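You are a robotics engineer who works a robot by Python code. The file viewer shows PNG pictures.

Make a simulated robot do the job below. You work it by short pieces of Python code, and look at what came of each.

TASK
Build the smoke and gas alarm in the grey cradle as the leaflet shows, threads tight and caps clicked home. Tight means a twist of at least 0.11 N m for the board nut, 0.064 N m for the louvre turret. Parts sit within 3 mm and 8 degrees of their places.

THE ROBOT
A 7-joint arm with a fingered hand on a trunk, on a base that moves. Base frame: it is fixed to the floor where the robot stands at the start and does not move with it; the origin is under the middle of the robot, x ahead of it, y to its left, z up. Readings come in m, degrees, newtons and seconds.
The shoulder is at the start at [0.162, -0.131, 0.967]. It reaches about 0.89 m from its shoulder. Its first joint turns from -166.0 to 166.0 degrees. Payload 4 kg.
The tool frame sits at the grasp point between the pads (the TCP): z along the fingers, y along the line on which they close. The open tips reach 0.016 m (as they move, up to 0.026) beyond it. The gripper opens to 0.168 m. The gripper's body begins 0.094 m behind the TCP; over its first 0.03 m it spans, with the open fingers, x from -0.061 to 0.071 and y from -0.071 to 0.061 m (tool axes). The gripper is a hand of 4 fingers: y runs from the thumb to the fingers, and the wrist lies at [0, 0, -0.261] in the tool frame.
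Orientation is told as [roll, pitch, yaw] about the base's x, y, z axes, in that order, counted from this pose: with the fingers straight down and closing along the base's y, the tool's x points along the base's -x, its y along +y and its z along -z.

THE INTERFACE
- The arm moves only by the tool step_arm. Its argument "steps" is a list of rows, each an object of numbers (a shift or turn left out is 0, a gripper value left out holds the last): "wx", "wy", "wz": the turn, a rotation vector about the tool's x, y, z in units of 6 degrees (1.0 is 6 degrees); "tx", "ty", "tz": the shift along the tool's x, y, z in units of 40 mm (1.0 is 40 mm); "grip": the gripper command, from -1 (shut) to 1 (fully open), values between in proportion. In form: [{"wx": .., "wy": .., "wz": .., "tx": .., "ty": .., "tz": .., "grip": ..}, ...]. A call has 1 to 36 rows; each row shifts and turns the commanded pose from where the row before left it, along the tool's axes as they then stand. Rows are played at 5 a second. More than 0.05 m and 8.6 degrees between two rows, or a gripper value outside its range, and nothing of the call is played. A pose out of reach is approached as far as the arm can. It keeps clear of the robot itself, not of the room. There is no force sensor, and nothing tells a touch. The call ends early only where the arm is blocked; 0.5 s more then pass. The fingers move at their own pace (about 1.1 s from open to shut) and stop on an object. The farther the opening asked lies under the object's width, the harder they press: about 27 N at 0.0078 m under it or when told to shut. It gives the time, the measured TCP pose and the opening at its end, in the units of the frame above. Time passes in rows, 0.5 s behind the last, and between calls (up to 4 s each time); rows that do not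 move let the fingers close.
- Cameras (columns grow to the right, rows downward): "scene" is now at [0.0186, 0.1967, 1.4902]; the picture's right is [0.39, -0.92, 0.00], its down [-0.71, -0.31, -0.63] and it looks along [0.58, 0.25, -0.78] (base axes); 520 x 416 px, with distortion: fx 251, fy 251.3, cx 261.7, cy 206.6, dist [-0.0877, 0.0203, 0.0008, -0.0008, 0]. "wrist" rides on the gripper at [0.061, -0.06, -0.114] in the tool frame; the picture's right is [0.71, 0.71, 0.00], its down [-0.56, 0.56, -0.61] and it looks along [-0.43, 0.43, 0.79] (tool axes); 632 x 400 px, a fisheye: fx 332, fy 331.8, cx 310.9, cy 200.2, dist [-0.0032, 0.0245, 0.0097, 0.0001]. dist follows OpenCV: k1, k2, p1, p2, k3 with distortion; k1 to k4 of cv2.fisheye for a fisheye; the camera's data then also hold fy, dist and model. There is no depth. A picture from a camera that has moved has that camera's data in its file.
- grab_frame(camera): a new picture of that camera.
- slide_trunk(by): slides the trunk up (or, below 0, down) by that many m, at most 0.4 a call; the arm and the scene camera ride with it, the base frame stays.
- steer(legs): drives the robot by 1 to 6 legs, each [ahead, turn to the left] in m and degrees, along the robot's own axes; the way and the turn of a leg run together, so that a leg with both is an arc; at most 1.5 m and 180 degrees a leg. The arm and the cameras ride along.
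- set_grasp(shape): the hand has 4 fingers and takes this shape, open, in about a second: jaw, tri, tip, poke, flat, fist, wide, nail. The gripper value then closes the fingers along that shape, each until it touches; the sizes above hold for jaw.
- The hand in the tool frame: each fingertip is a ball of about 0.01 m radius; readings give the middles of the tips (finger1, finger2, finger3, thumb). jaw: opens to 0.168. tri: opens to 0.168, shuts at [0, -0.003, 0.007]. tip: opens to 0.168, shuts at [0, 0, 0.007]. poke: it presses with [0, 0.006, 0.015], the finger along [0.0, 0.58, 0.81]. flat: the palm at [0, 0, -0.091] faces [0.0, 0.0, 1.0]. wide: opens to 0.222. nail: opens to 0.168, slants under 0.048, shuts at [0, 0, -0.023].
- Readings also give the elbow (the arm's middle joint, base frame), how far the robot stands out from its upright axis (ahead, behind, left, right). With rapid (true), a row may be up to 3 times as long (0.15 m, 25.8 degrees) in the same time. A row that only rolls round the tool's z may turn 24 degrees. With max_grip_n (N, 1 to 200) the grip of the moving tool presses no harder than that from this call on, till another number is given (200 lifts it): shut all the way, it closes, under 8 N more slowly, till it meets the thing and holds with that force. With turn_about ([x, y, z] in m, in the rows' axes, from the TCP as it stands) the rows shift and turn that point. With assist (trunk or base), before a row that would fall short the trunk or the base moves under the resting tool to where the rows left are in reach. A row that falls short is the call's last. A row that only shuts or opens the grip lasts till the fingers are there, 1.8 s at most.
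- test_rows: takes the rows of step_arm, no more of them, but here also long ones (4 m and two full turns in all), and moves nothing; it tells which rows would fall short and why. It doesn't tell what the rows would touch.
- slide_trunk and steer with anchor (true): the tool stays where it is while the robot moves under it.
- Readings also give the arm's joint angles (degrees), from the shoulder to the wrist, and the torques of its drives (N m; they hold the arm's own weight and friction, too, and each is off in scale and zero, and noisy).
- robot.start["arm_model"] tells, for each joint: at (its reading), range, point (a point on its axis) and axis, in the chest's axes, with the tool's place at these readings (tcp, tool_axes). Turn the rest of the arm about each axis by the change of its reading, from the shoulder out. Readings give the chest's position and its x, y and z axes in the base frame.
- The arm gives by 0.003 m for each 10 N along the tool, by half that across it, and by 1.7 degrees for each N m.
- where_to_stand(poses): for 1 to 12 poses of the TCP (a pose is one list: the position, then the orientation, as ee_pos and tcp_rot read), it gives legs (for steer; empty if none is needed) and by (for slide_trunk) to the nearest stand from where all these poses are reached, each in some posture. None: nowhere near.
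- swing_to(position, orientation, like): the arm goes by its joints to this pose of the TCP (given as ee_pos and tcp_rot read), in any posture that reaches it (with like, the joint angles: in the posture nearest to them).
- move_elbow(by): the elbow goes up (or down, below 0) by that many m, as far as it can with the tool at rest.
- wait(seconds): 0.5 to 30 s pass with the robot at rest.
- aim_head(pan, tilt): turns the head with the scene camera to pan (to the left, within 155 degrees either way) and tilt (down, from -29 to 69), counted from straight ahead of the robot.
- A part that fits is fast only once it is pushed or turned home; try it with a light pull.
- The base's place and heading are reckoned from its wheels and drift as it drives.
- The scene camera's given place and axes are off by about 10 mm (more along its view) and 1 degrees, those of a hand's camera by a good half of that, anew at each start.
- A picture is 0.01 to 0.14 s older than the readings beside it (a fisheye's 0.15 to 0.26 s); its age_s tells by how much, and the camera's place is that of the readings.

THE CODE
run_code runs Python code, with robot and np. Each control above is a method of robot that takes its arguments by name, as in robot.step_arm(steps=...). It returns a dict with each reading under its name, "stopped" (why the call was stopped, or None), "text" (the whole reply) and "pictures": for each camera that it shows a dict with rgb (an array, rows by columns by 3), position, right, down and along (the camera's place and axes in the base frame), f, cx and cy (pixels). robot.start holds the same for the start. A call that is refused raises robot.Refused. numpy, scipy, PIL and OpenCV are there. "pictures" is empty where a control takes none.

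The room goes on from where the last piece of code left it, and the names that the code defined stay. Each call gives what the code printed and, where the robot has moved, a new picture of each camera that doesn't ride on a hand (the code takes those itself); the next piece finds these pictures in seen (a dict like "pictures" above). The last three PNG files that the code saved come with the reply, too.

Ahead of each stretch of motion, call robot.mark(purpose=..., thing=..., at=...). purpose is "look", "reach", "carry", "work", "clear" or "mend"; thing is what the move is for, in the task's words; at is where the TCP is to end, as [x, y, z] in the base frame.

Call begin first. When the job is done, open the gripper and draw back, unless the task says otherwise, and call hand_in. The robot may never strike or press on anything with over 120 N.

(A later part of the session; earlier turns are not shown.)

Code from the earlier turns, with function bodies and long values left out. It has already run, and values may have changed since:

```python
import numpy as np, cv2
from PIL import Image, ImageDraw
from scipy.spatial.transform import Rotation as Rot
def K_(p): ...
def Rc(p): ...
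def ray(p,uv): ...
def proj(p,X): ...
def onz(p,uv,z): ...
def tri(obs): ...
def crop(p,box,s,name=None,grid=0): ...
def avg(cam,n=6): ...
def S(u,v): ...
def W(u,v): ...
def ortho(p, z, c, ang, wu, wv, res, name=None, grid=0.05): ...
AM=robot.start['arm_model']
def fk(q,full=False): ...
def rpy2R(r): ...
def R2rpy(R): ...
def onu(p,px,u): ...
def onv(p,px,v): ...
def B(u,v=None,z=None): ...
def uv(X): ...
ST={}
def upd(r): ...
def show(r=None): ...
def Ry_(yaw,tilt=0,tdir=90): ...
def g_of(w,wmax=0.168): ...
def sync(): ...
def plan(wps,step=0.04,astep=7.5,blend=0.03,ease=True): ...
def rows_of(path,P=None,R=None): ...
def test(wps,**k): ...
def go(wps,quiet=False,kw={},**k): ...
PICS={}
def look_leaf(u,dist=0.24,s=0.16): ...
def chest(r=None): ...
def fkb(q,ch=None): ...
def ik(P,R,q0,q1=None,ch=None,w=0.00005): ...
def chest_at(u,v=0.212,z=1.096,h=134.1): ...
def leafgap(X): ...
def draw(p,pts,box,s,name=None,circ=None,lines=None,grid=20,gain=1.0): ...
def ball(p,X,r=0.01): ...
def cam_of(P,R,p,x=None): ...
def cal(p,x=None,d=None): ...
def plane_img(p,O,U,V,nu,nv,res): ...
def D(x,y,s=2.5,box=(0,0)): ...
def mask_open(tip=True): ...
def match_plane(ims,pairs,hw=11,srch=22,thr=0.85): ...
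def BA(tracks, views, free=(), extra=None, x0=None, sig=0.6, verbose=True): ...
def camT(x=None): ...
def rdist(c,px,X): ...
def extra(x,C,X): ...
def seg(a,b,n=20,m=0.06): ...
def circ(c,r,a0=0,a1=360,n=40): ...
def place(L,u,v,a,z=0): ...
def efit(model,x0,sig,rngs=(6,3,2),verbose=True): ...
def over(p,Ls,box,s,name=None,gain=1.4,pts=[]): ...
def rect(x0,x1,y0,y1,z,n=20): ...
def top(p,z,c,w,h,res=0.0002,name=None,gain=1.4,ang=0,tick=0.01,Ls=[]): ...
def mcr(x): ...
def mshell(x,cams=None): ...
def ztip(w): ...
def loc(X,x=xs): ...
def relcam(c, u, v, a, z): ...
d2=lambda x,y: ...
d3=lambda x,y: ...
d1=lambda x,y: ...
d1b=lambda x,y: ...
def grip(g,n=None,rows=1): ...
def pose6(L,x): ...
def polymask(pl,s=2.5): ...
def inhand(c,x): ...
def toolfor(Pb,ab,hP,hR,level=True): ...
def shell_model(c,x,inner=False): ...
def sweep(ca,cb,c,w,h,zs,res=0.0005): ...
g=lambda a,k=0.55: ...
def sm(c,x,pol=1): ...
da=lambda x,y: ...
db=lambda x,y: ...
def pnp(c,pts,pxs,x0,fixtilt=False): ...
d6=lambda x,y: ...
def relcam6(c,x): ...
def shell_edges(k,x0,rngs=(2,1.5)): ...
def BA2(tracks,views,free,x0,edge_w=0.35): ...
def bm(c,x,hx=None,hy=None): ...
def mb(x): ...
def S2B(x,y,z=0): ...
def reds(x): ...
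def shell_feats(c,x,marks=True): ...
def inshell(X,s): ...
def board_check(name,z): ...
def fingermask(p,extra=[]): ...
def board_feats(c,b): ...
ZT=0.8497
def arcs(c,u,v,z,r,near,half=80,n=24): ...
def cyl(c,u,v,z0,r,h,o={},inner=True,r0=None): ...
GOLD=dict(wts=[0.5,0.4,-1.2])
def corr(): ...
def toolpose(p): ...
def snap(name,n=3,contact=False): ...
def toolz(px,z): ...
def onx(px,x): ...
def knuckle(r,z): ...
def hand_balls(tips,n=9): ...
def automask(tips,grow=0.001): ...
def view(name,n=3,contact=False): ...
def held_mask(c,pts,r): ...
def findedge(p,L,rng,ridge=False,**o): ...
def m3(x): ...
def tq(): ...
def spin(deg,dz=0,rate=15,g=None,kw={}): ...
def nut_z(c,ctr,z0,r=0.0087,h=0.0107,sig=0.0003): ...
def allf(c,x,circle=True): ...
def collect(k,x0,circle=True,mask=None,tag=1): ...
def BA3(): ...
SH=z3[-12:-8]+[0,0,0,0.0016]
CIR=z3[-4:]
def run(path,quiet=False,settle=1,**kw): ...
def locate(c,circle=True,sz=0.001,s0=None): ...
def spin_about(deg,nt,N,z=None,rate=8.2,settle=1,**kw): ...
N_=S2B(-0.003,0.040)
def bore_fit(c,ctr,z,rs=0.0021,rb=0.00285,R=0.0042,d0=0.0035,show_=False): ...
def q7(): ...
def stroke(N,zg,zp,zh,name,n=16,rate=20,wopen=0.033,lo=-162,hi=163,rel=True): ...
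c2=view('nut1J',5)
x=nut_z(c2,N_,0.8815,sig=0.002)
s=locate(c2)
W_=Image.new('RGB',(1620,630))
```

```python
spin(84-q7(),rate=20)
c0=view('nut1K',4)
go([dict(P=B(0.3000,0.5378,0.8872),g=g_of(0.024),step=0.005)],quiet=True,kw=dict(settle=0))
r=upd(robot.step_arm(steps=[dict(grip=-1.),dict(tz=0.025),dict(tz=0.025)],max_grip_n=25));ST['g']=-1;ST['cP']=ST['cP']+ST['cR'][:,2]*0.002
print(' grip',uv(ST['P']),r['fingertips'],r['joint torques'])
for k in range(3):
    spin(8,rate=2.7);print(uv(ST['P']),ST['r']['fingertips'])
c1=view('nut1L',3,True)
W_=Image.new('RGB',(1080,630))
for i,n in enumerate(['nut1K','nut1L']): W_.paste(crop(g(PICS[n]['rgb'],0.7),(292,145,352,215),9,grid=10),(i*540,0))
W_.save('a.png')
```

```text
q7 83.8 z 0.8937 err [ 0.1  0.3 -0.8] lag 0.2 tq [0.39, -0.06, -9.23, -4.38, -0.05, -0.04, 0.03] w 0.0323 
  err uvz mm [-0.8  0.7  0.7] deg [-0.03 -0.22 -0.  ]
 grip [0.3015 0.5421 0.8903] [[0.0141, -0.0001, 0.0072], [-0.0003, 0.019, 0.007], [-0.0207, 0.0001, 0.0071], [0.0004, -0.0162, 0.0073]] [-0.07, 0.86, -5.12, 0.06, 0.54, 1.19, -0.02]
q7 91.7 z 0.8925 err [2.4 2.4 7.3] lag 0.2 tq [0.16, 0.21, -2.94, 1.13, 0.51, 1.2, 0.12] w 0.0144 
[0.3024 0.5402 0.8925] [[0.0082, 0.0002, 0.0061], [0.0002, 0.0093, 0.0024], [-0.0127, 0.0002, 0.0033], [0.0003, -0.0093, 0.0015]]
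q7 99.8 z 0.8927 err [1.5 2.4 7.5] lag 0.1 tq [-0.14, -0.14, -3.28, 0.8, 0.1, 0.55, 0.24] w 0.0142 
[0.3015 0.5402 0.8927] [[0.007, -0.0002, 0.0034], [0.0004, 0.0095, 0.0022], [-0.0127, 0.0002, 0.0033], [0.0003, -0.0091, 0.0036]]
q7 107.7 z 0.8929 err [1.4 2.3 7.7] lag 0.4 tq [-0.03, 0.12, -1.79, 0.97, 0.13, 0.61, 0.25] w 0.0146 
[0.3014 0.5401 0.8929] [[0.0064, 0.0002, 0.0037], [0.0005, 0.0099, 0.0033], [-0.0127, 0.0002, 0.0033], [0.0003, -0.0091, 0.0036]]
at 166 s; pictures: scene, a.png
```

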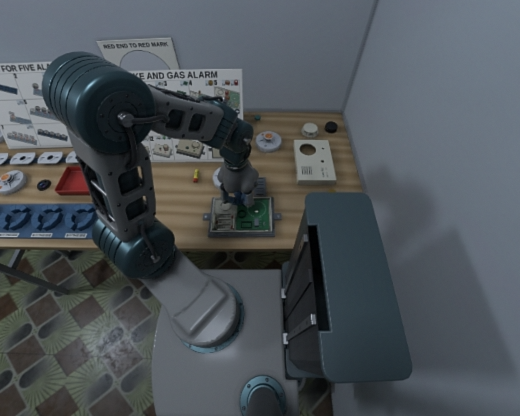

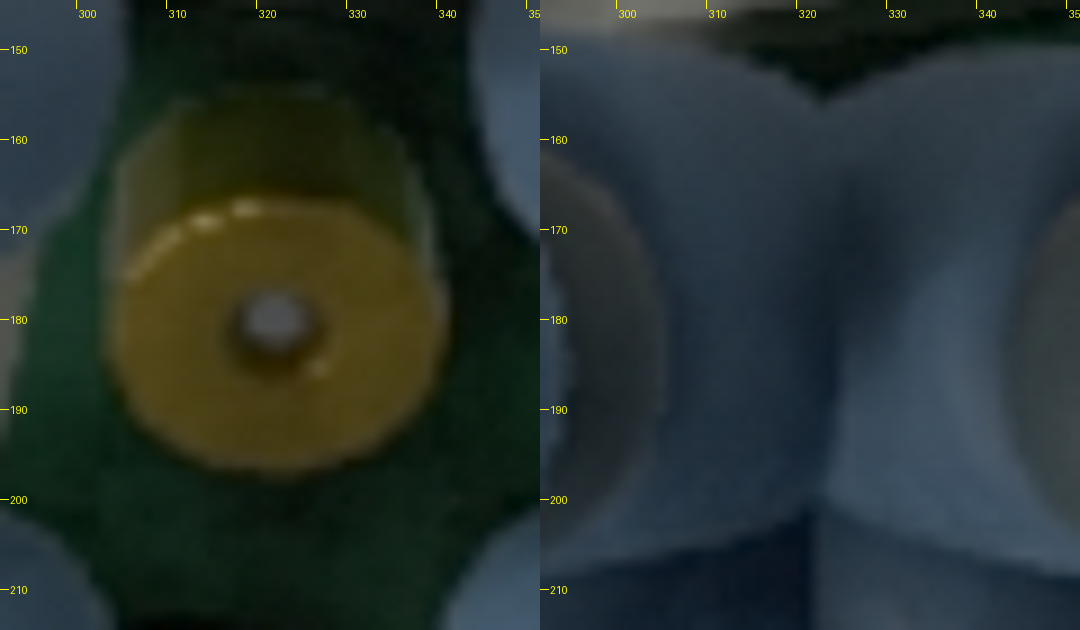

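```python
for i in range(7): print(i+1,AM['at'][i],AM['range'][i],np.round(AM['point'][i],3),np.round(AM['axis'][i],3))
print(AM['tcp'])
q0=ST['r']['joint angles']
def reach(ub,P,R,q0=q0,z=1.097,pr=True):
    ch=chest_at(ub,0.2005,z);q,ep,er=ik(B(P),R,q0,ch=ch);_,_,pts=fkb(q,ch)
    if pr: print('base',ub,'P',P,'q',np.round(q),'err',round(ep,4),round(er,1),'J2',np.round(uv(pts[1]),2),'elbow',np.round(uv(pts[3]),2),'wrist',np.round(uv(pts[5]),2))
    return q
for ub in (0.3,0.1,0.0,-0.1):
    reach(ub,(0.371,0.4635,0.89),Ry_(-45),[40,80,8,130,0,40,-50])
    reach(ub,(-0.75,0.44,0.868),Ry_(45),[40,80,8,130,0,40,-50])
```

```text
1 51.99 [-164.0, 164.0] [ 0.06  0.   -0.16] [ 0.  0. -1.]
2 -68.18 [-135.0, 135.0] [ 0.162 -0.131 -0.08 ] [ 0.  0. -1.]
3 -9.58 [-84.0, 118.0] [ 0.162 -0.131  0.   ] [-0.279  0.96   0.   ]
4 99.46 [2.0, 147.0] [ 0.154 -0.133  0.265] [-0.279  0.96   0.   ]
5 -25.92 [-84.0, 84.0] [ 0.357 -0.074  0.301] [ 0.002  0.001 -1.   ]
6 90.12 [-115.0, 115.0] [ 0.413 -0.024  0.301] [-0.67   0.742 -0.001]
7 -47.89 [-172.0, 172.0] [ 0.413 -0.024  0.231] [ 0.    -0.001 -1.   ]
[0.4131, -0.0241, 0.0404]
base 0.3 P (0.371, 0.4635, 0.89) q [ 51.  99.   6. 136.  -0.  38. -61.] err 0.0 0.0 J2 [0.14 0.33 1.02] elbow [0.19 0.36 1.35] wrist [0.37 0.46 1.15]
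base 0.3 P (-0.75, 0.44, 0.868) q [ 13.   0.  82.  15.  -0.  56. -14.] err 0.1811 26.9 J2 [0.08 0.24 1.02] elbow [-0.18  0.3   1.1 ] wrist [-0.46  0.37  1.1 ]
base 0.1 P (0.371, 0.4635, 0.89) q [ 77.  87.  25. 108.  -0.  47. -75.] err 0.0 0.0 J2 [0.01 0.36 1.02] elbow [0.14 0.4  1.32] wrist [0.37 0.46 1.15]
base 0.1 P (-0.75, 0.44, 0.868) q [ 16.   0.  80.  15.  -0.  75. -17.] err 0.061 10.0 J2 [-0.12  0.25  1.02] elbow [-0.37  0.33  1.11] wrist [-0.65  0.41  1.12]
base 0.0 P (0.371, 0.4635, 0.89) q [ 92.  74.  35.  91.  -0.  54. -77.] err 0.0 0.0 J2 [-0.05  0.37  1.02] elbow [0.13 0.41 1.29] wrist [0.37 0.46 1.15]
base 0.0 P (-0.75, 0.44, 0.868) q [ 18.   0.  79.  15.  -0.  85. -19.] err 0.0066 1.1 J2 [-0.22  0.26  1.02] elbow [-0.47  0.34  1.11] wrist [-0.74  0.44  1.13]
base -0.1 P (0.371, 0.4635, 0.89) q [110.  56.  46.  72.  -0.  62. -77.] err 0.0 0.0 J2 [-0.1   0.36  1.02] elbow [0.11 0.4  1.25] wrist [0.37 0.46 1.15]
base -0.1 P (-0.75, 0.44, 0.868) q [  3.  24.  48.  74.  -0.  59. -28.] err 0.0 0.0 J2 [-0.33  0.21  1.02] elbow [-0.52  0.32  1.25] wrist [-0.75  0.44  1.13]
at 166 s; pictures: none, as the robot has not moved
```

```python
robot.mark(purpose='clear',thing='board nut',at=[float(a) for a in B(0.30,0.538,0.93)])
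R1=ST['cR']
wps=[dict(P=B(0.300,0.538,0.915),step=0.02),dict(P=B(0.25,0.53,0.965),R=R1@Rot.from_euler('z',-20,degrees=True).as_matrix(),g=g_of(0.02)),dict(P=B(-0.34,0.45,0.97),R=Ry_(0),g=g_of(0.045))]
print(np.degrees(Rot.from_matrix(Ry_(0)@wps[1]['R'].T).as_rotvec()))
test(wps,astep=8.2)
print(robot.where_to_stand(poses=[list(B(-0.75,0.44,0.868))+[0,0,0],list(B(0.371,0.4635,0.89))+[0,0,0],list(B(0.23,0.46,0.88))+[0,0,45]])['text'])
```

```text
[  0.    0.  172.2]
27 rows: every row is in reach
fingertips at the last pose, as now bent (base frame): [[0.072, 0.56, 0.966], [0.079, 0.57, 0.967], [0.091, 0.56, 0.967], [0.079, 0.551, 0.967]]
legs: [[0.0, 11.3], [0.3824, 0.0], [0.0, -41.3]]
by: 0.0
at 166 s; pictures: scene
```

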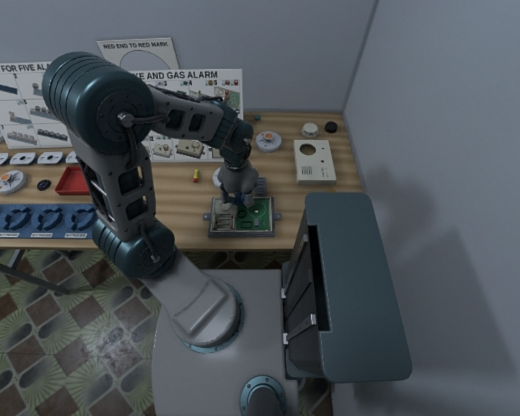

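```python
robot.mark(purpose='reach',thing='second board nut',at=[float(a) for a in B(-0.75,0.44,0.868)])
go(wps,astep=8.2,kw=dict(settle=0))
cR=ST['cR'].copy();r=upd(robot.steer(legs=[[0.39,0]]));show();sync()
c=view('nut2a',4);crop(g(c['rgb'],0.8),(0,0,632,400),2,'a.png',grid=50)
sc=avg('scene',6);PICS['sc_m09']=sc;crop(g(sc['rgb'],0.8),(0,40,520,300),3,'b.png',grid=20)
```

```text
t 171.8 uvz [-0.3392  0.4536  0.9693] rot [0.0, 0.0, -0.1] w 0.0427 jaw stop None
  q [10.9, 15.8, 36.9, 71.5, -0.3, 71.4, 17.7] tq [-0.25, 0.17, -17.12, -5.32, -0.05, -0.06, 0.01] chestz 1.0994 base [0.299  0.2005] 134.1
  err uvz mm [ 0.8  3.6 -0.7] deg [ 0.   0.  -0.1]
t 174.5 uvz [-0.7294  0.4557  0.9701] rot [0.0, -0.1, 0.3] w 0.0427 jaw stop None
  q [10.9, 15.5, 37.3, 70.9, 0.1, 72.0, 17.6] tq [0.13, -0.28, -16.88, -5.93, 0.06, 0.13, 0.03] chestz 1.1 base [-0.087   0.2067] 134.4
at 174 s; pictures: scene, a.png, b.png
```

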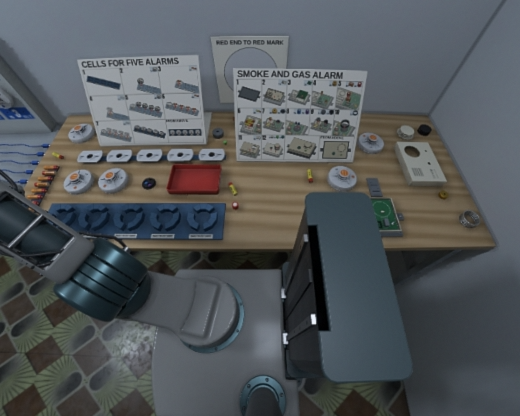

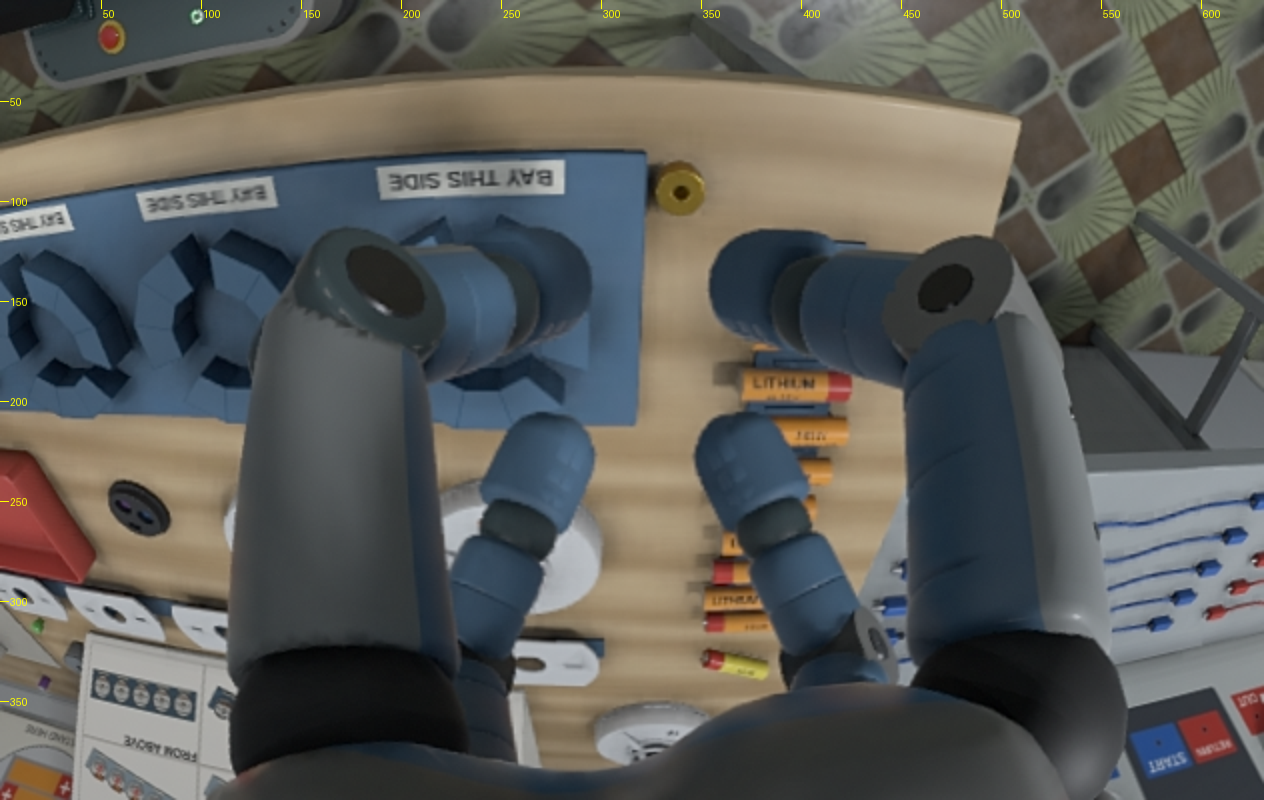

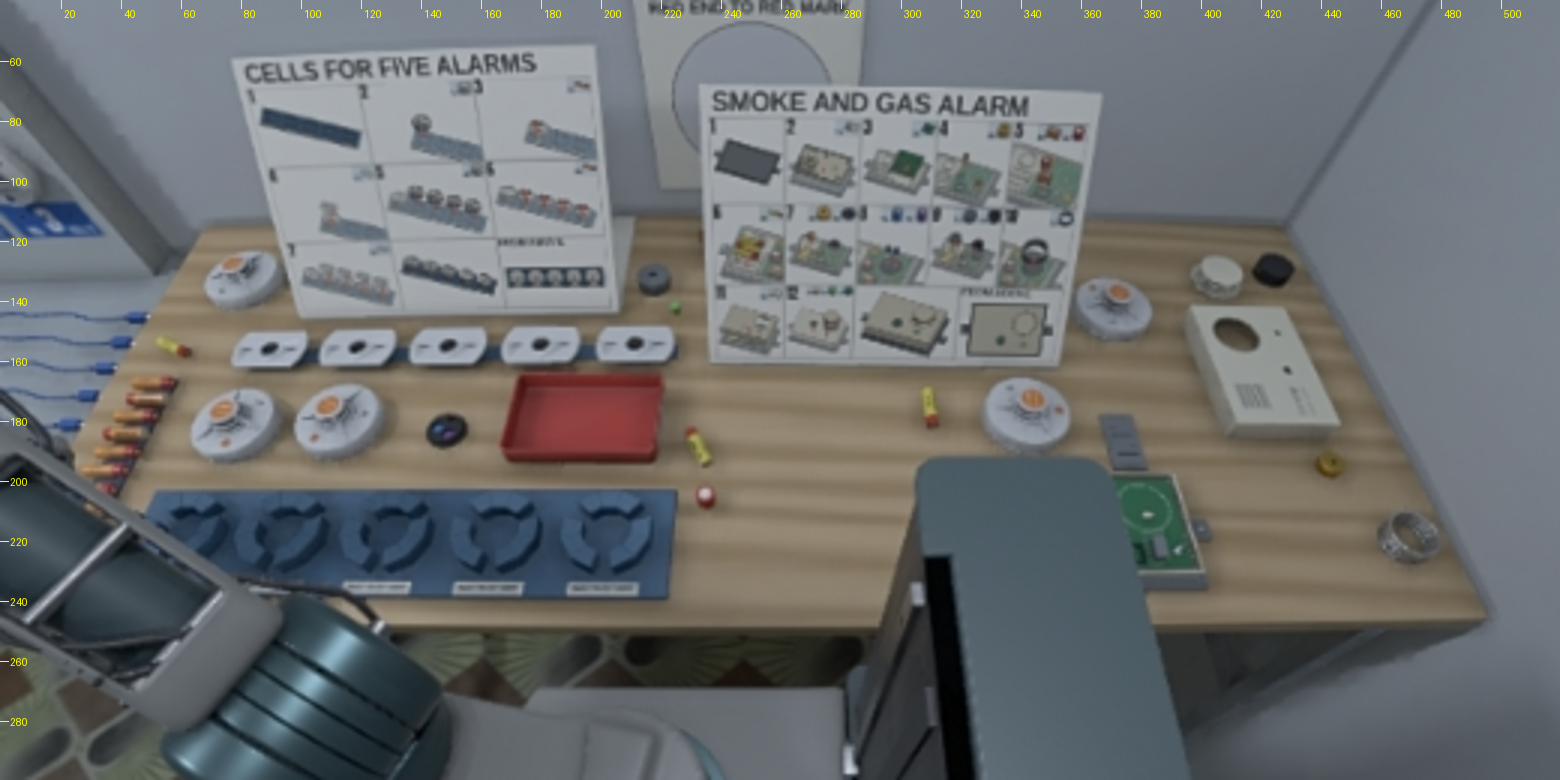

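```python
c=view('nut2a',8)
n0=uv(onz(c,(340.5,95.5),ZT+0.0107));print(n0)
x=nut_z(c,n0,ZT+0.0107,sig=0.002)
W_=Image.new('RGB',(1500,700))
W_.paste(crop(g(c['rgb'],0.8),(290,55,370,135),8.5,grid=10),(0,0))
W_.paste(crop(g(c['rgb'],0.7),(0,295,70,365),10,grid=10),(760,0));W_.save('a.png')
top(c,ZT,(-0.75,0.46),0.16,0.16,0.0002,'b.png',gain=1.2)
print('purple',uv(onz(c,(22,341),ZT+0.006)),'lens',uv(onz(c,(19,313),ZT+0.006)),'floor',uv(onz(c,(69,253),ZT+0.006)),'cell3',uv(onz(c,(352,328.5),ZT+0.007)),uv(onz(c,(383,334),ZT+0.007)))
print('scene lens',uv(onz(sc,(224.5,142),ZT+0.006)),'floor',uv(onz(sc,(148.5,182.7),ZT+0.006)),'brown',uv(onz(sc,(233,118.5),ZT+0.006)),'red',uv(onz(sc,(234.7,204.5),ZT+0.01)),'sounder',uv(onz(sc,(442.5,194),ZT+0.008)))
```

```text
[-0.7451  0.4473  0.8604]
fit [-0.7447  0.4475  0.8608] n 70 med 0.2 inl 0.91
purple [-0.0454  0.9696  0.8557] lens [-0.1587  0.826   0.8557] floor [-0.4184  0.6319  0.8557] cell3 [-0.7823  0.767   0.8567] [-0.8293  0.787   0.8567]
scene lens [-0.1629  0.8349  0.8557] floor [-0.4125  0.644   0.8557] brown [-0.1378  0.9727  0.8557] red [-0.1097  0.5492  0.8597] sounder [0.5977 0.5866 0.8577]
at 174 s; pictures: a.png, b.png
```

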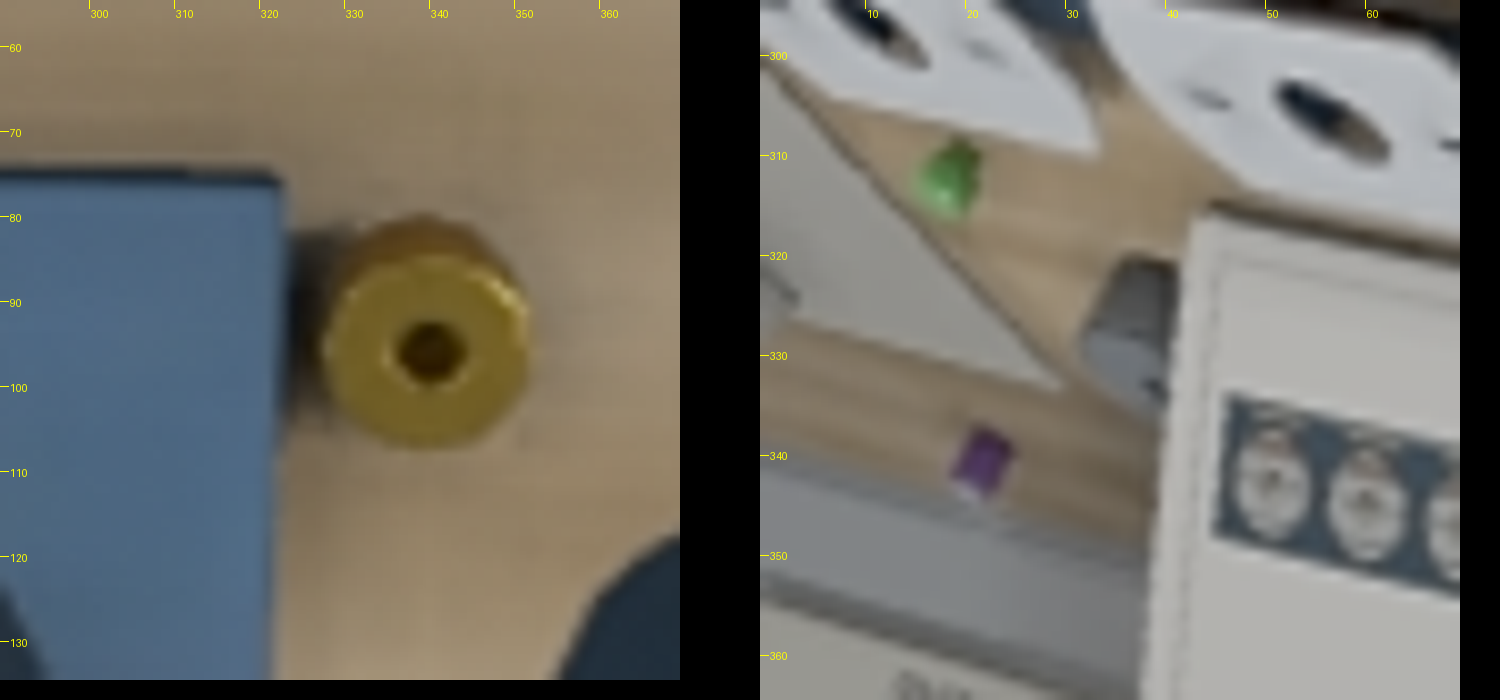

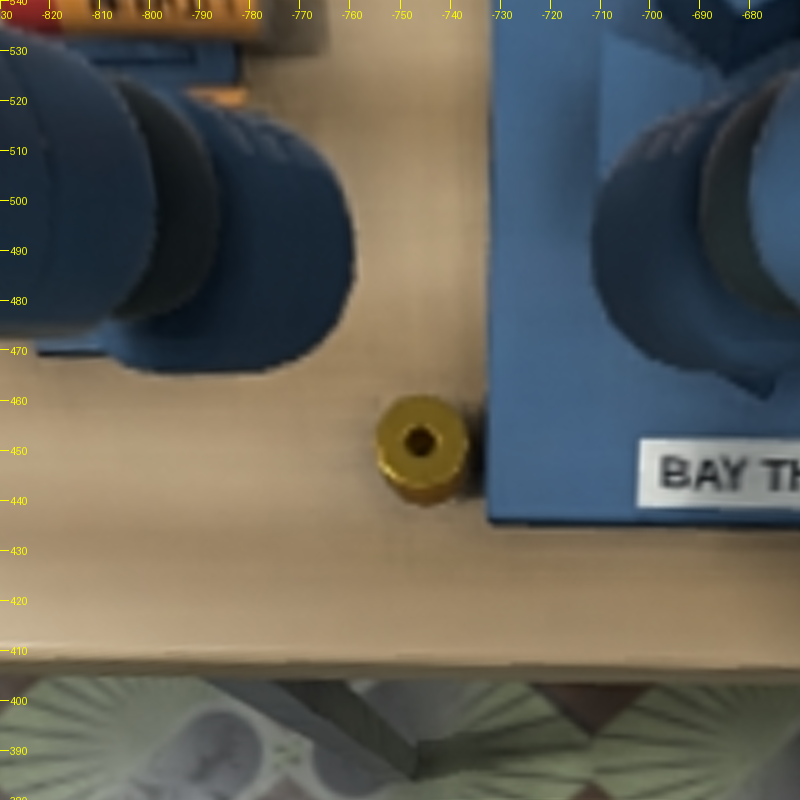

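```python
for n,p in PICS.items():
    if 'r' in p and p['r']['shape'] in ('tip','nail'): print(n,p['r']['time_s'],p['r']['shape'],p['r']['grip_width'],round(p['P'][2],4),np.round(np.array(p['tips'])*1000).astype(int).tolist())
top(c,ZT+0.005,(-0.72,0.47),0.36,0.16,0.00025,'b.png',gain=1.2)
W_=Image.new('RGB',(1264,800))
for i,n in enumerate(['board3','nail1','board5','board8']): W_.paste(crop(g(PICS[n]['rgb'],0.8),(0,0,632,400),1),((i%2)*632,(i//2)*400))
W_.save('a.png')
```

```text
leaf1 18.7 tip 0.1678 1.0453 [[124, 1, -13], [1, 93, 8], [-124, 0, -13], [0, -93, 8]]
leaf2 20.7 tip 0.1678 1.0376 [[124, 1, -13], [1, 93, 8], [-124, 0, -13], [0, -93, 8]]
crad1 23.2 tip 0.1678 0.9842 [[124, 1, -13], [1, 93, 8], [-124, 0, -13], [0, -93, 8]]
shell1 25.3 tip 0.1678 0.9503 [[124, 1, -13], [1, 93, 8], [-124, 0, -13], [0, -93, 8]]
shell2 26.7 tip 0.1368 0.8851 [[124, 0, -13], [-1, 74, 8], [-122, 0, -12], [0, -74, 8]]
shell3 27.9 tip 0.146 0.8646 [[124, 0, -13], [0, 82, 7], [-124, -1, -13], [0, -83, 6]]
shell4 31.2 tip 0.1132 0.8997 [[100, 0, 4], [0, 68, 7], [-99, 0, 4], [0, -66, 6]]
shell5 33.7 tip 0.1129 0.888 [[100, 0, 4], [0, 68, 7], [-99, 0, 4], [0, -66, 6]]
shell6 34.9 tip 0.112 0.8775 [[100, 0, 4], [0, 68, 7], [-99, 0, 4], [0, -66, 6]]
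shell7 35.5 tip 0.112 0.8781 [[100, 0, 4], [0, 68, 7], [-99, 0, 4], [0, -66, 6]]
shell8 36.3 tip 0.1121 0.8805 [[100, 0, 4], [0, 68, 7], [-99, 0, 4], [0, -66, 6]]
shell9 37.0 tip 0.112 0.877 [[100, 0, 4], [0, 68, 7], [-99, 0, 4], [0, -66, 6]]
shell10 39.4 tip 0.1406 0.9305 [[124, -1, -12], [1, 80, 7], [-125, 0, -13], [0, -80, 7]]
board1 53.5 tip 0.0452 0.9063 [[123, -1, -13], [0, 27, 6], [-122, 0, -12], [0, -29, 6]]
board2 55.2 tip 0.0388 0.8702 [[124, 0, -13], [-1, 28, 6], [-125, -1, -12], [0, -29, 7]]
board3 58.3 tip 0.0174 0.8997 [[122, 1, -11], [0, 10, 5], [-123, 0, -12], [0, -15, 5]]
nail1 62.0 nail 0.0353 0.8996 [[123, 0, -13], [0, 26, -24], [-123, 0, -12], [0, -27, -22]]
board4 68.2 tip 0.0319 0.8661 [[102, 0, 3], [0, 18, 3], [-101, 0, 3], [0, -19, 3]]
board5 69.7 tip 0.0311 0.8871 [[98, 0, 5], [0, 18, 3], [-97, -1, 5], [0, -20, 5]]
board6 72.2 tip 0.031 0.9034 [[98, 0, 5], [0, 18, 3], [-97, -1, 5], [0, -20, 5]]
board7 73.1 tip 0.031 0.8959 [[98, 0, 5], [0, 18, 3], [-97, -1, 5], [0, -20, 5]]
board8 73.9 tip 0.031 0.8908 [[98, 0, 5], [0, 18, 3], [-97, -1, 5], [0, -20, 5]]
board9 77.1 tip 0.0602 0.926 [[124, 0, -11], [1, 40, 7], [-124, 0, -13], [-1, -40, 7]]
board10 79.4 tip 0.0298 0.8868 [[124, -1, -13], [0, 22, 6], [-124, 0, -13], [0, -22, 7]]
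at 174 s; pictures: b.png, a.png
```

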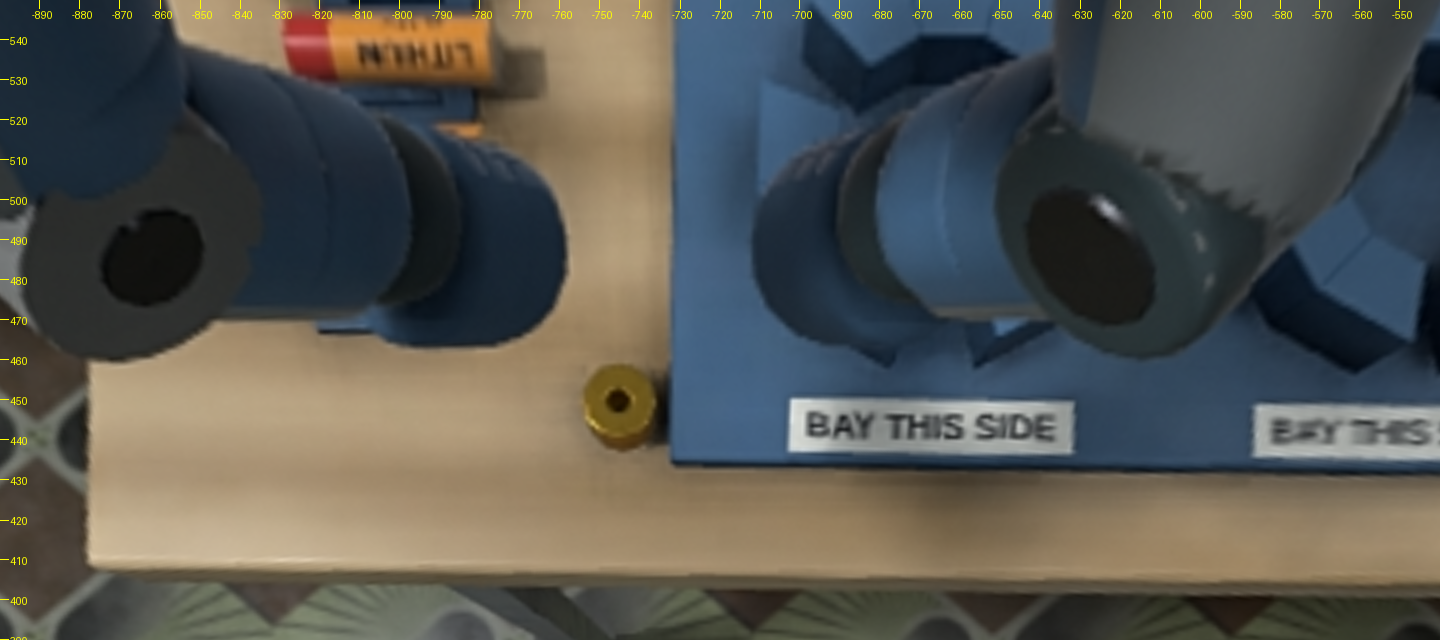

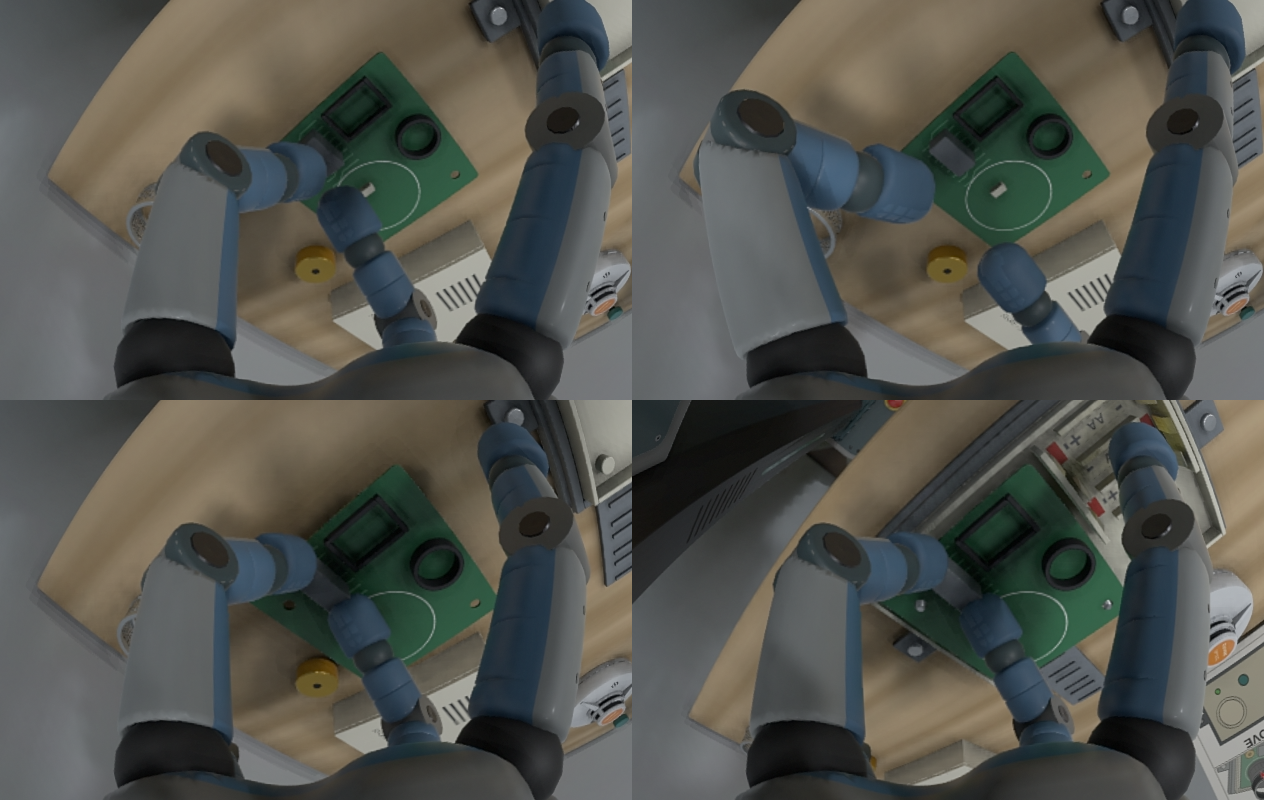

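```python
def shape(s):
    r=upd(robot.set_grasp(shape=s));ST['g']=1.;return r
def rel(c,X): return c['tR'].T@(B(X)-c['tP'])
N2=np.array(x)
shape('tip')
ST['cR']=Ry_(0.3) if False else ST['cR']
go([dict(P=B(N2[0],N2[1],0.93),R=Ry_(-35),g=g_of(0.06)),dict(P=B(N2[0],N2[1],0.892)+corr(),R=Ry_(-45),g=g_of(0.034),step=0.02)],kw=dict(settle=2))
c=view('nut2b',5);x=nut_z(c,N2,ZT+0.0107,sig=0.002);print('in tool',rel(c,x),ST['r']['fingertips'])
over(c,[circ(x,0.0087)],(0,0,632,400),2,'a.png',gain=1.3)
```

```text
t 178.1 uvz [-0.7444  0.4473  0.8906] rot [-0.4, -0.3, -44.9] w 0.0347 tip stop None
  q [5.3, 21.5, 46.9, 70.7, -0.4, 62.7, 63.0] tq [0.35, -0.19, -18.4, -5.26, 0.0, 0.02, -0.04] chestz 1.1 base [-0.0868  0.2067] 134.4
  err uvz mm [ 0.1  0.5 -0.9] deg [-0.4 -0.3  0.1]
fit [-0.7448  0.447   0.8627] n 58 med 0.14 inl 0.97
in tool [ 0.0004 -0.0001  0.0289] [[0.1246, -0.0003, -0.0128], [0.0001, 0.0266, 0.0058], [-0.1241, -0.0003, -0.011], [-0.0003, -0.0259, 0.0067]]
at 178 s; pictures: scene, a.png
```

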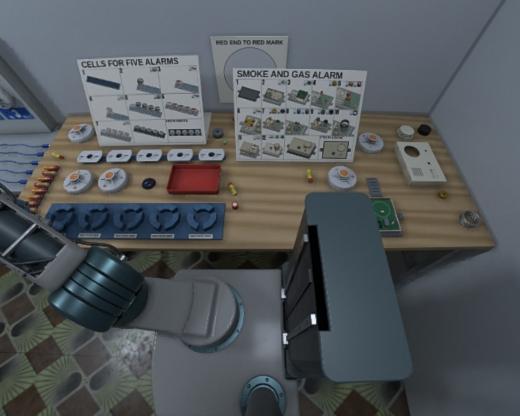

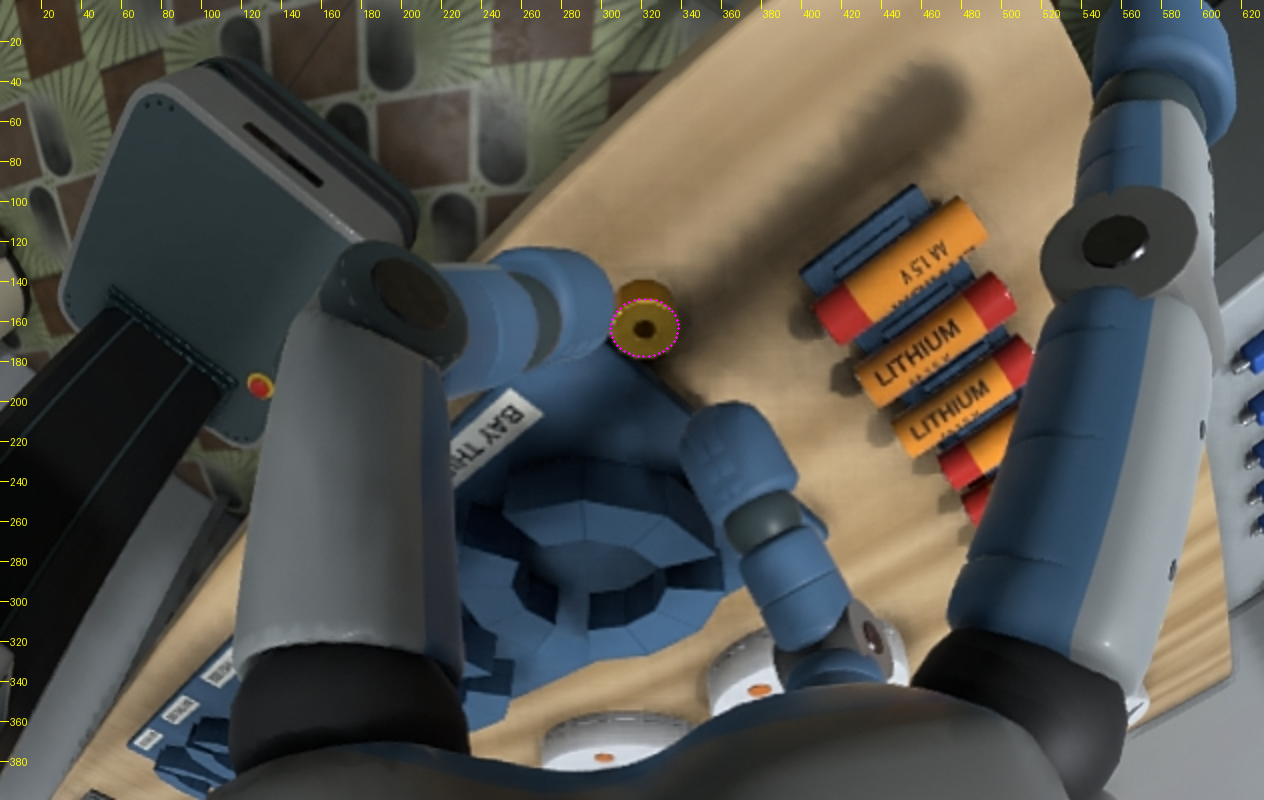

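```python
P=ST['cP'].copy();P[2]=0.8685
go([dict(P=P,g=g_of(0.028),step=0.012)],quiet=True,kw=dict(settle=1));print(uv(ST['P']),ST['r']['fingertips'])
r=upd(robot.step_arm(steps=[dict(tz=0.05,grip=g_of(0.022)),dict(grip=-1.),dict(),dict()],max_grip_n=9));ST['g']=-1;ST['cP']=ST['cP']+ST['cR'][:,2]*0.002
show();print(r['fingertips'])
c=view('nut2c',3,True);crop(g(c['rgb'],0.8),(222,110,422,270),5,'a.png',grid=20)
```

```text
err uvz mm [ 1.2 -0.1  0.1] deg [-0.4 -0.3  0.1]
[-0.7434  0.4467  0.8686] [[0.1246, -0.0003, -0.0128], [0.0, 0.0229, 0.0075], [-0.1241, -0.0003, -0.011], [0.0001, -0.0229, 0.0072]]
t 180.9 uvz [-0.7439  0.4463  0.8679] rot [-0.3, -0.2, -44.9] w 0.0166 tip stop None
  q [5.1, 21.6, 49.2, 71.5, -0.3, 59.5, 62.9] tq [-0.31, -0.22, -16.69, -4.29, -0.15, 0.17, -0.01] chestz 1.0991 base [-0.0868  0.2067] 134.4
[[0.1159, -0.0002, -0.0043], [-0.0003, 0.0155, 0.0068], [-0.1154, 0.0002, -0.0049], [-0.0001, -0.0161, 0.0067]]
at 181 s; pictures: scene, a.png
```

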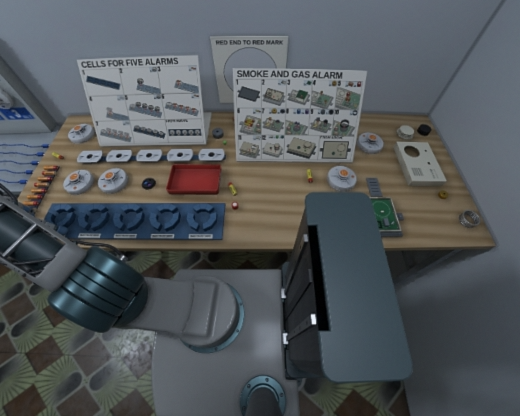

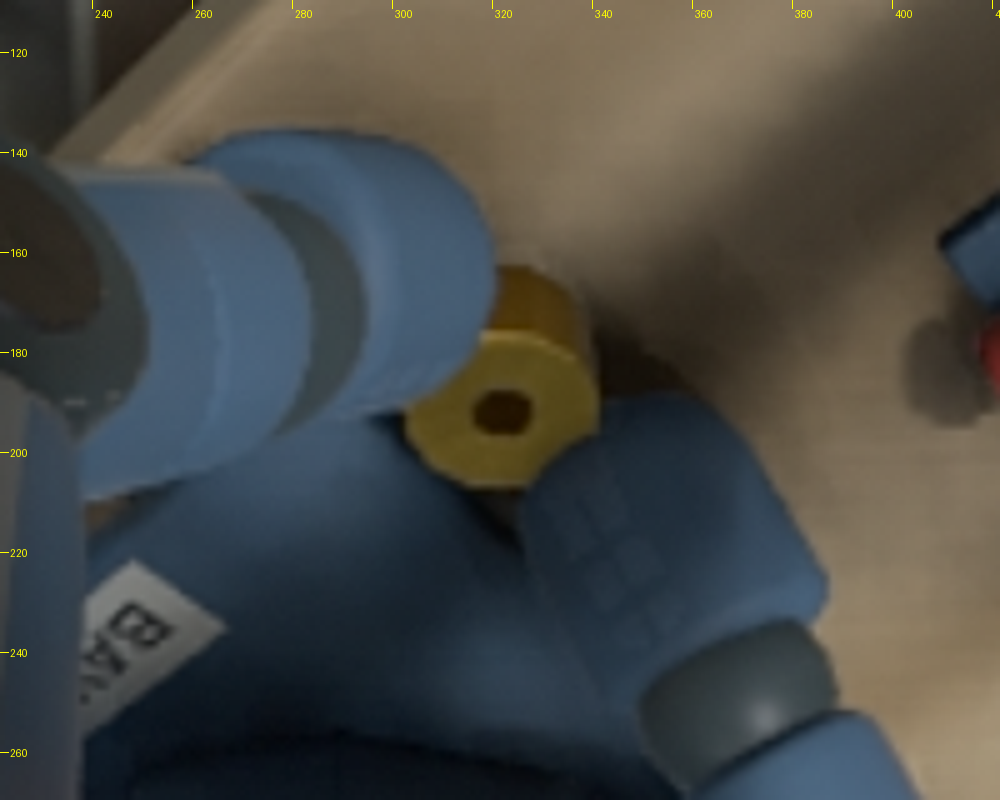

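```python
FRs=S2B(0.069,-0.034)
robot.mark(purpose='carry',thing='second board nut',at=[float(a) for a in B(FRs[0],FRs[1],0.892)])
P=ST['cP'].copy()
wps=[dict(P=P+[0,0,0.02],step=0.008),dict(P=B(-0.72,0.45,0.94),step=0.025),dict(P=B(-0.25,0.56,0.96),step=0.048),dict(P=B(0.10,0.57,0.96),step=0.048),dict(P=B(0.35,0.48,0.95),step=0.045),dict(P=B(FRs[0],FRs[1]+0.004,0.925),step=0.02)]
path=plan(wps);print(len(path));print(robot.test_rows(steps=rows_of(path)[:36])['text'])
run(path[:4],settle=1)
c=view('nut2d',3);crop(g(c['rgb'],0.8),(222,110,422,270),5,'a.png',grid=20);print(ST['r']['fingertips'])
```

```text
32
every row is in reach
fingertips at the last pose, as now bent (base frame): [[0.512, 0.149, 0.931], [0.605, 0.079, 0.921], [0.674, -0.014, 0.932], [0.582, 0.056, 0.921]]
t 182.4 uvz [-0.7375  0.447   0.8987] rot [-0.4, -0.3, -44.9] w 0.0168 tip stop None
  q [5.1, 22.1, 44.9, 72.6, -0.5, 62.8, 62.6] tq [0.71, -0.25, -17.51, -5.66, 0.1, 0.07, 0.02] chestz 1.0991 base [-0.0868  0.2067] 134.4
  err uvz mm [ 1.2 -0.5  0.1] deg [-0.4 -0.3  0.1]
[[0.1064, -0.0002, 0.0015], [-0.0003, 0.0155, 0.0068], [-0.1057, 0.0006, 0.001], [0.0002, -0.0172, 0.0056]]
at 182 s; pictures: scene, a.png
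```

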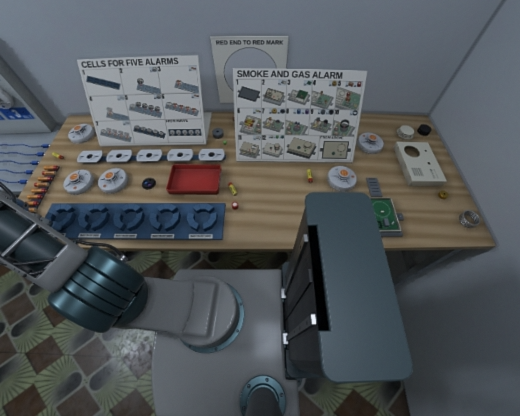

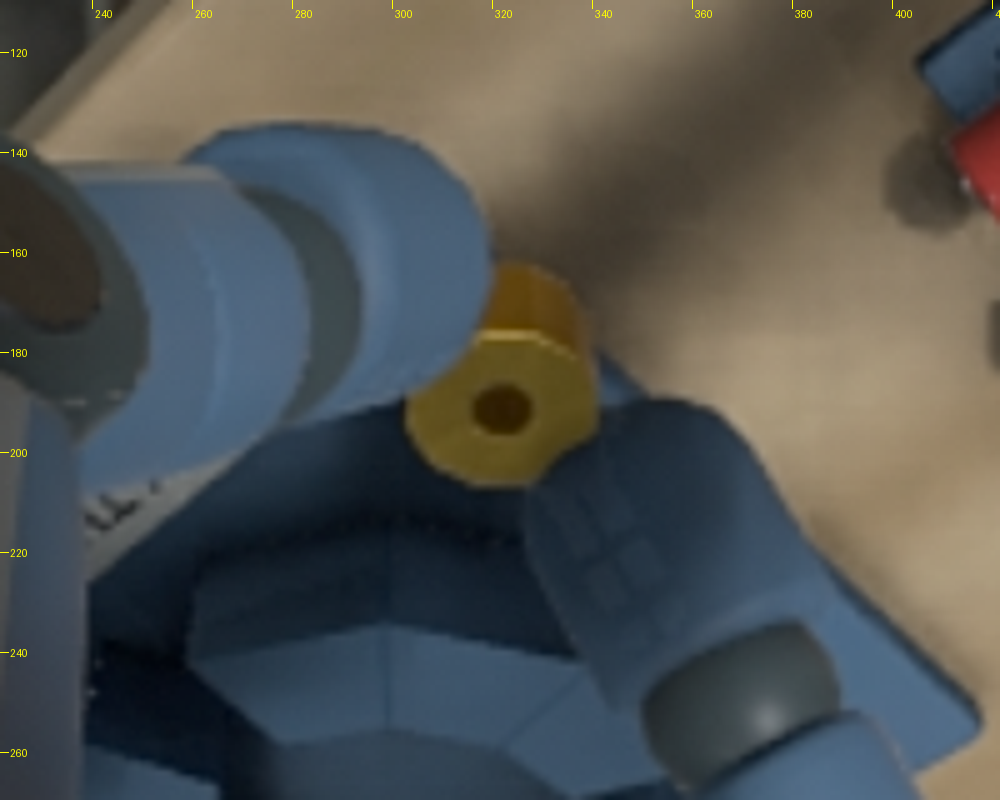

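```python
go(wps[1:],kw=dict(settle=2))
c=view('nut2e',5);print(ST['r']['fingertips'])
over(c,[place(L,*SH) for L in rect(-.09,.09,-.06,.06,0)]+[place(circ(CIR[:3],CIR[3]),*SH)],(0,0,632,400),2,'a.png',gain=1.5,pts=[S2B(0.069,-0.034,0.0085)])
```

```text
t 188.8 uvz [0.3711 0.4671 0.9266] rot [-0.4, -0.3, -44.9] w 0.0162 tip stop None
  q [111.9, 54.2, 39.0, 76.9, 0.8, 64.0, -77.4] tq [-0.2, 0.16, -17.39, -5.34, 0.16, -0.05, -0.01] chestz 1.0991 base [-0.0868  0.2067] 134.4
  err uvz mm [-0.1 -0.5  1.6] deg [-0.4 -0.3  0.1]
[[0.1046, 0.0009, 0.001], [0.0007, 0.0148, 0.0067], [-0.1053, 0.0005, 0.0013], [0.0002, -0.0172, 0.0056]]
at 189 s; pictures: scene, a.png
```

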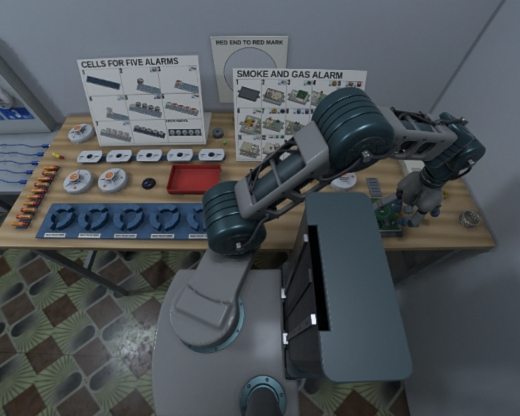

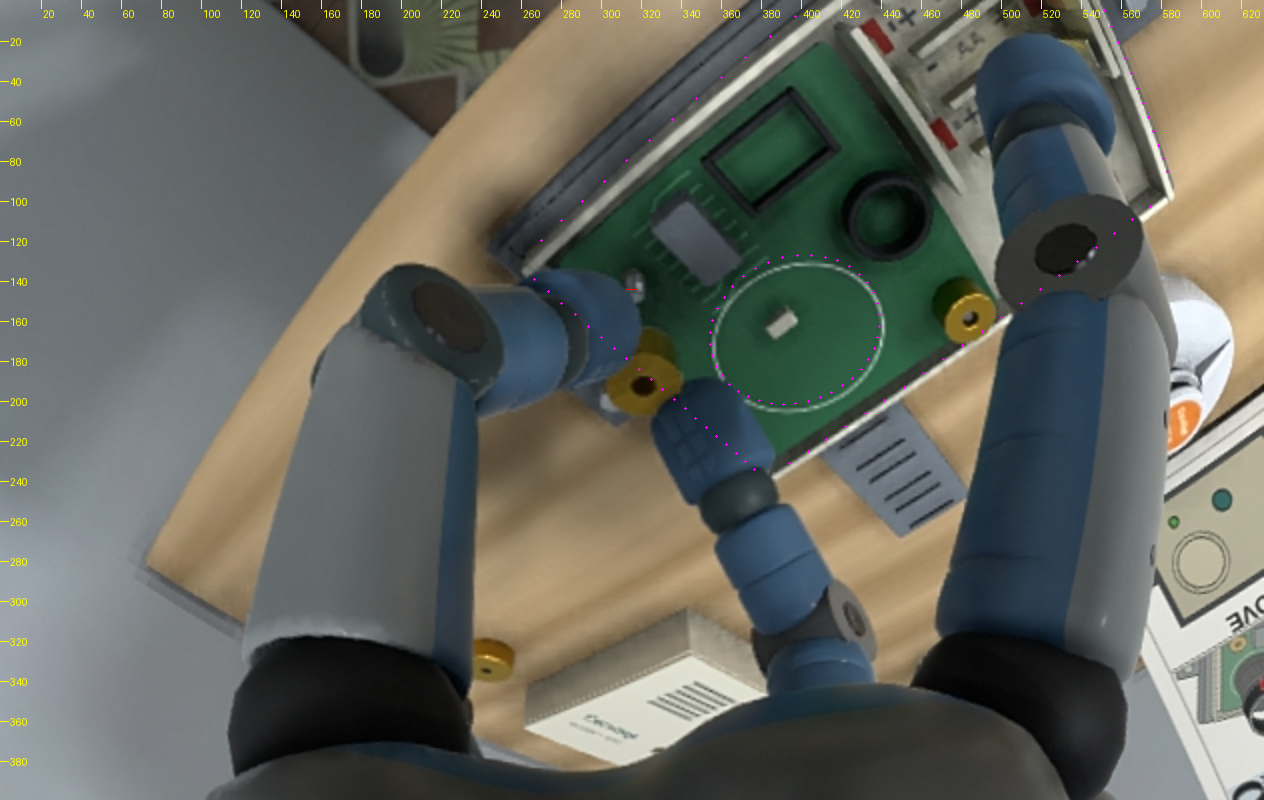

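```python
c=view('nut2e',8)
def loc2(c,s0=None,circle=True,sz=0.001,big=True):
    s0=SH if s0 is None else s0
    s=efit(lambda x:allf(c,x,circle),s0,[.005,.005,.6,0.0003],rngs=(10,6,3),verbose=False) if big else s0
    return efit(lambda x:allf(c,x,circle),[s[0],s[1],s[2],s0[3]],[.003,.003,.5,sz],rngs=(3,2,1.5))
Nh=c['tP']+c['tR']@np.array([0,0,0.007])
cm=held_mask(c,[Nh,Nh+[0,0,-0.008]],0.0125)
s=loc2(cm);print(s)
SH_old=np.array(SH).copy();SH=s
x=efit(lambda x:[(c,arcs(c,x[0],x[1],x[2],0.0087,False,110),GOLD),(c,arcs(c,x[0],x[1],x[2],0.0087,True,60),{}),(c,circ(x,0.00285,n=16),{}),(c,arcs(c,x[0],x[1],x[2]-0.0107,0.0087,True,70),GOLD)],uv(Nh),[.002,.002,.001],rngs=(4,2,1.5))
print('nut in tool',rel(c,x))
st=uv(onz(c,(318.2,143.5),SH[3]+0.008));print('stud',st,inshell(st,SH))
over(c,[circ(x,0.0087),circ(np.array(x)-[0,0,0.0107],0.0087),circ(S2B(0.069,-0.034,0.008),0.002,n=10),circ(S2B(0.069,-0.034,-0.0025),0.002,n=10)]+[place(circ(CIR[:3],CIR[3]),*SH)],(280,110,400,220),8,'a.png',gain=1.6)
```

```text
fit [ 0.3035  0.5014 -0.896   0.8722] n 165 med 0.09 inl 0.99
[ 0.3035  0.5014 -0.896   0.8722]
fit [0.372  0.4676 0.9204] n 29 med 0.16 inl 1.0
nut in tool [-0.0011 -0.      0.0059]
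stud [0.3696 0.4643 0.8802] [ 0.0667 -0.036   0.008 ]
at 189 s; pictures: a.png
```

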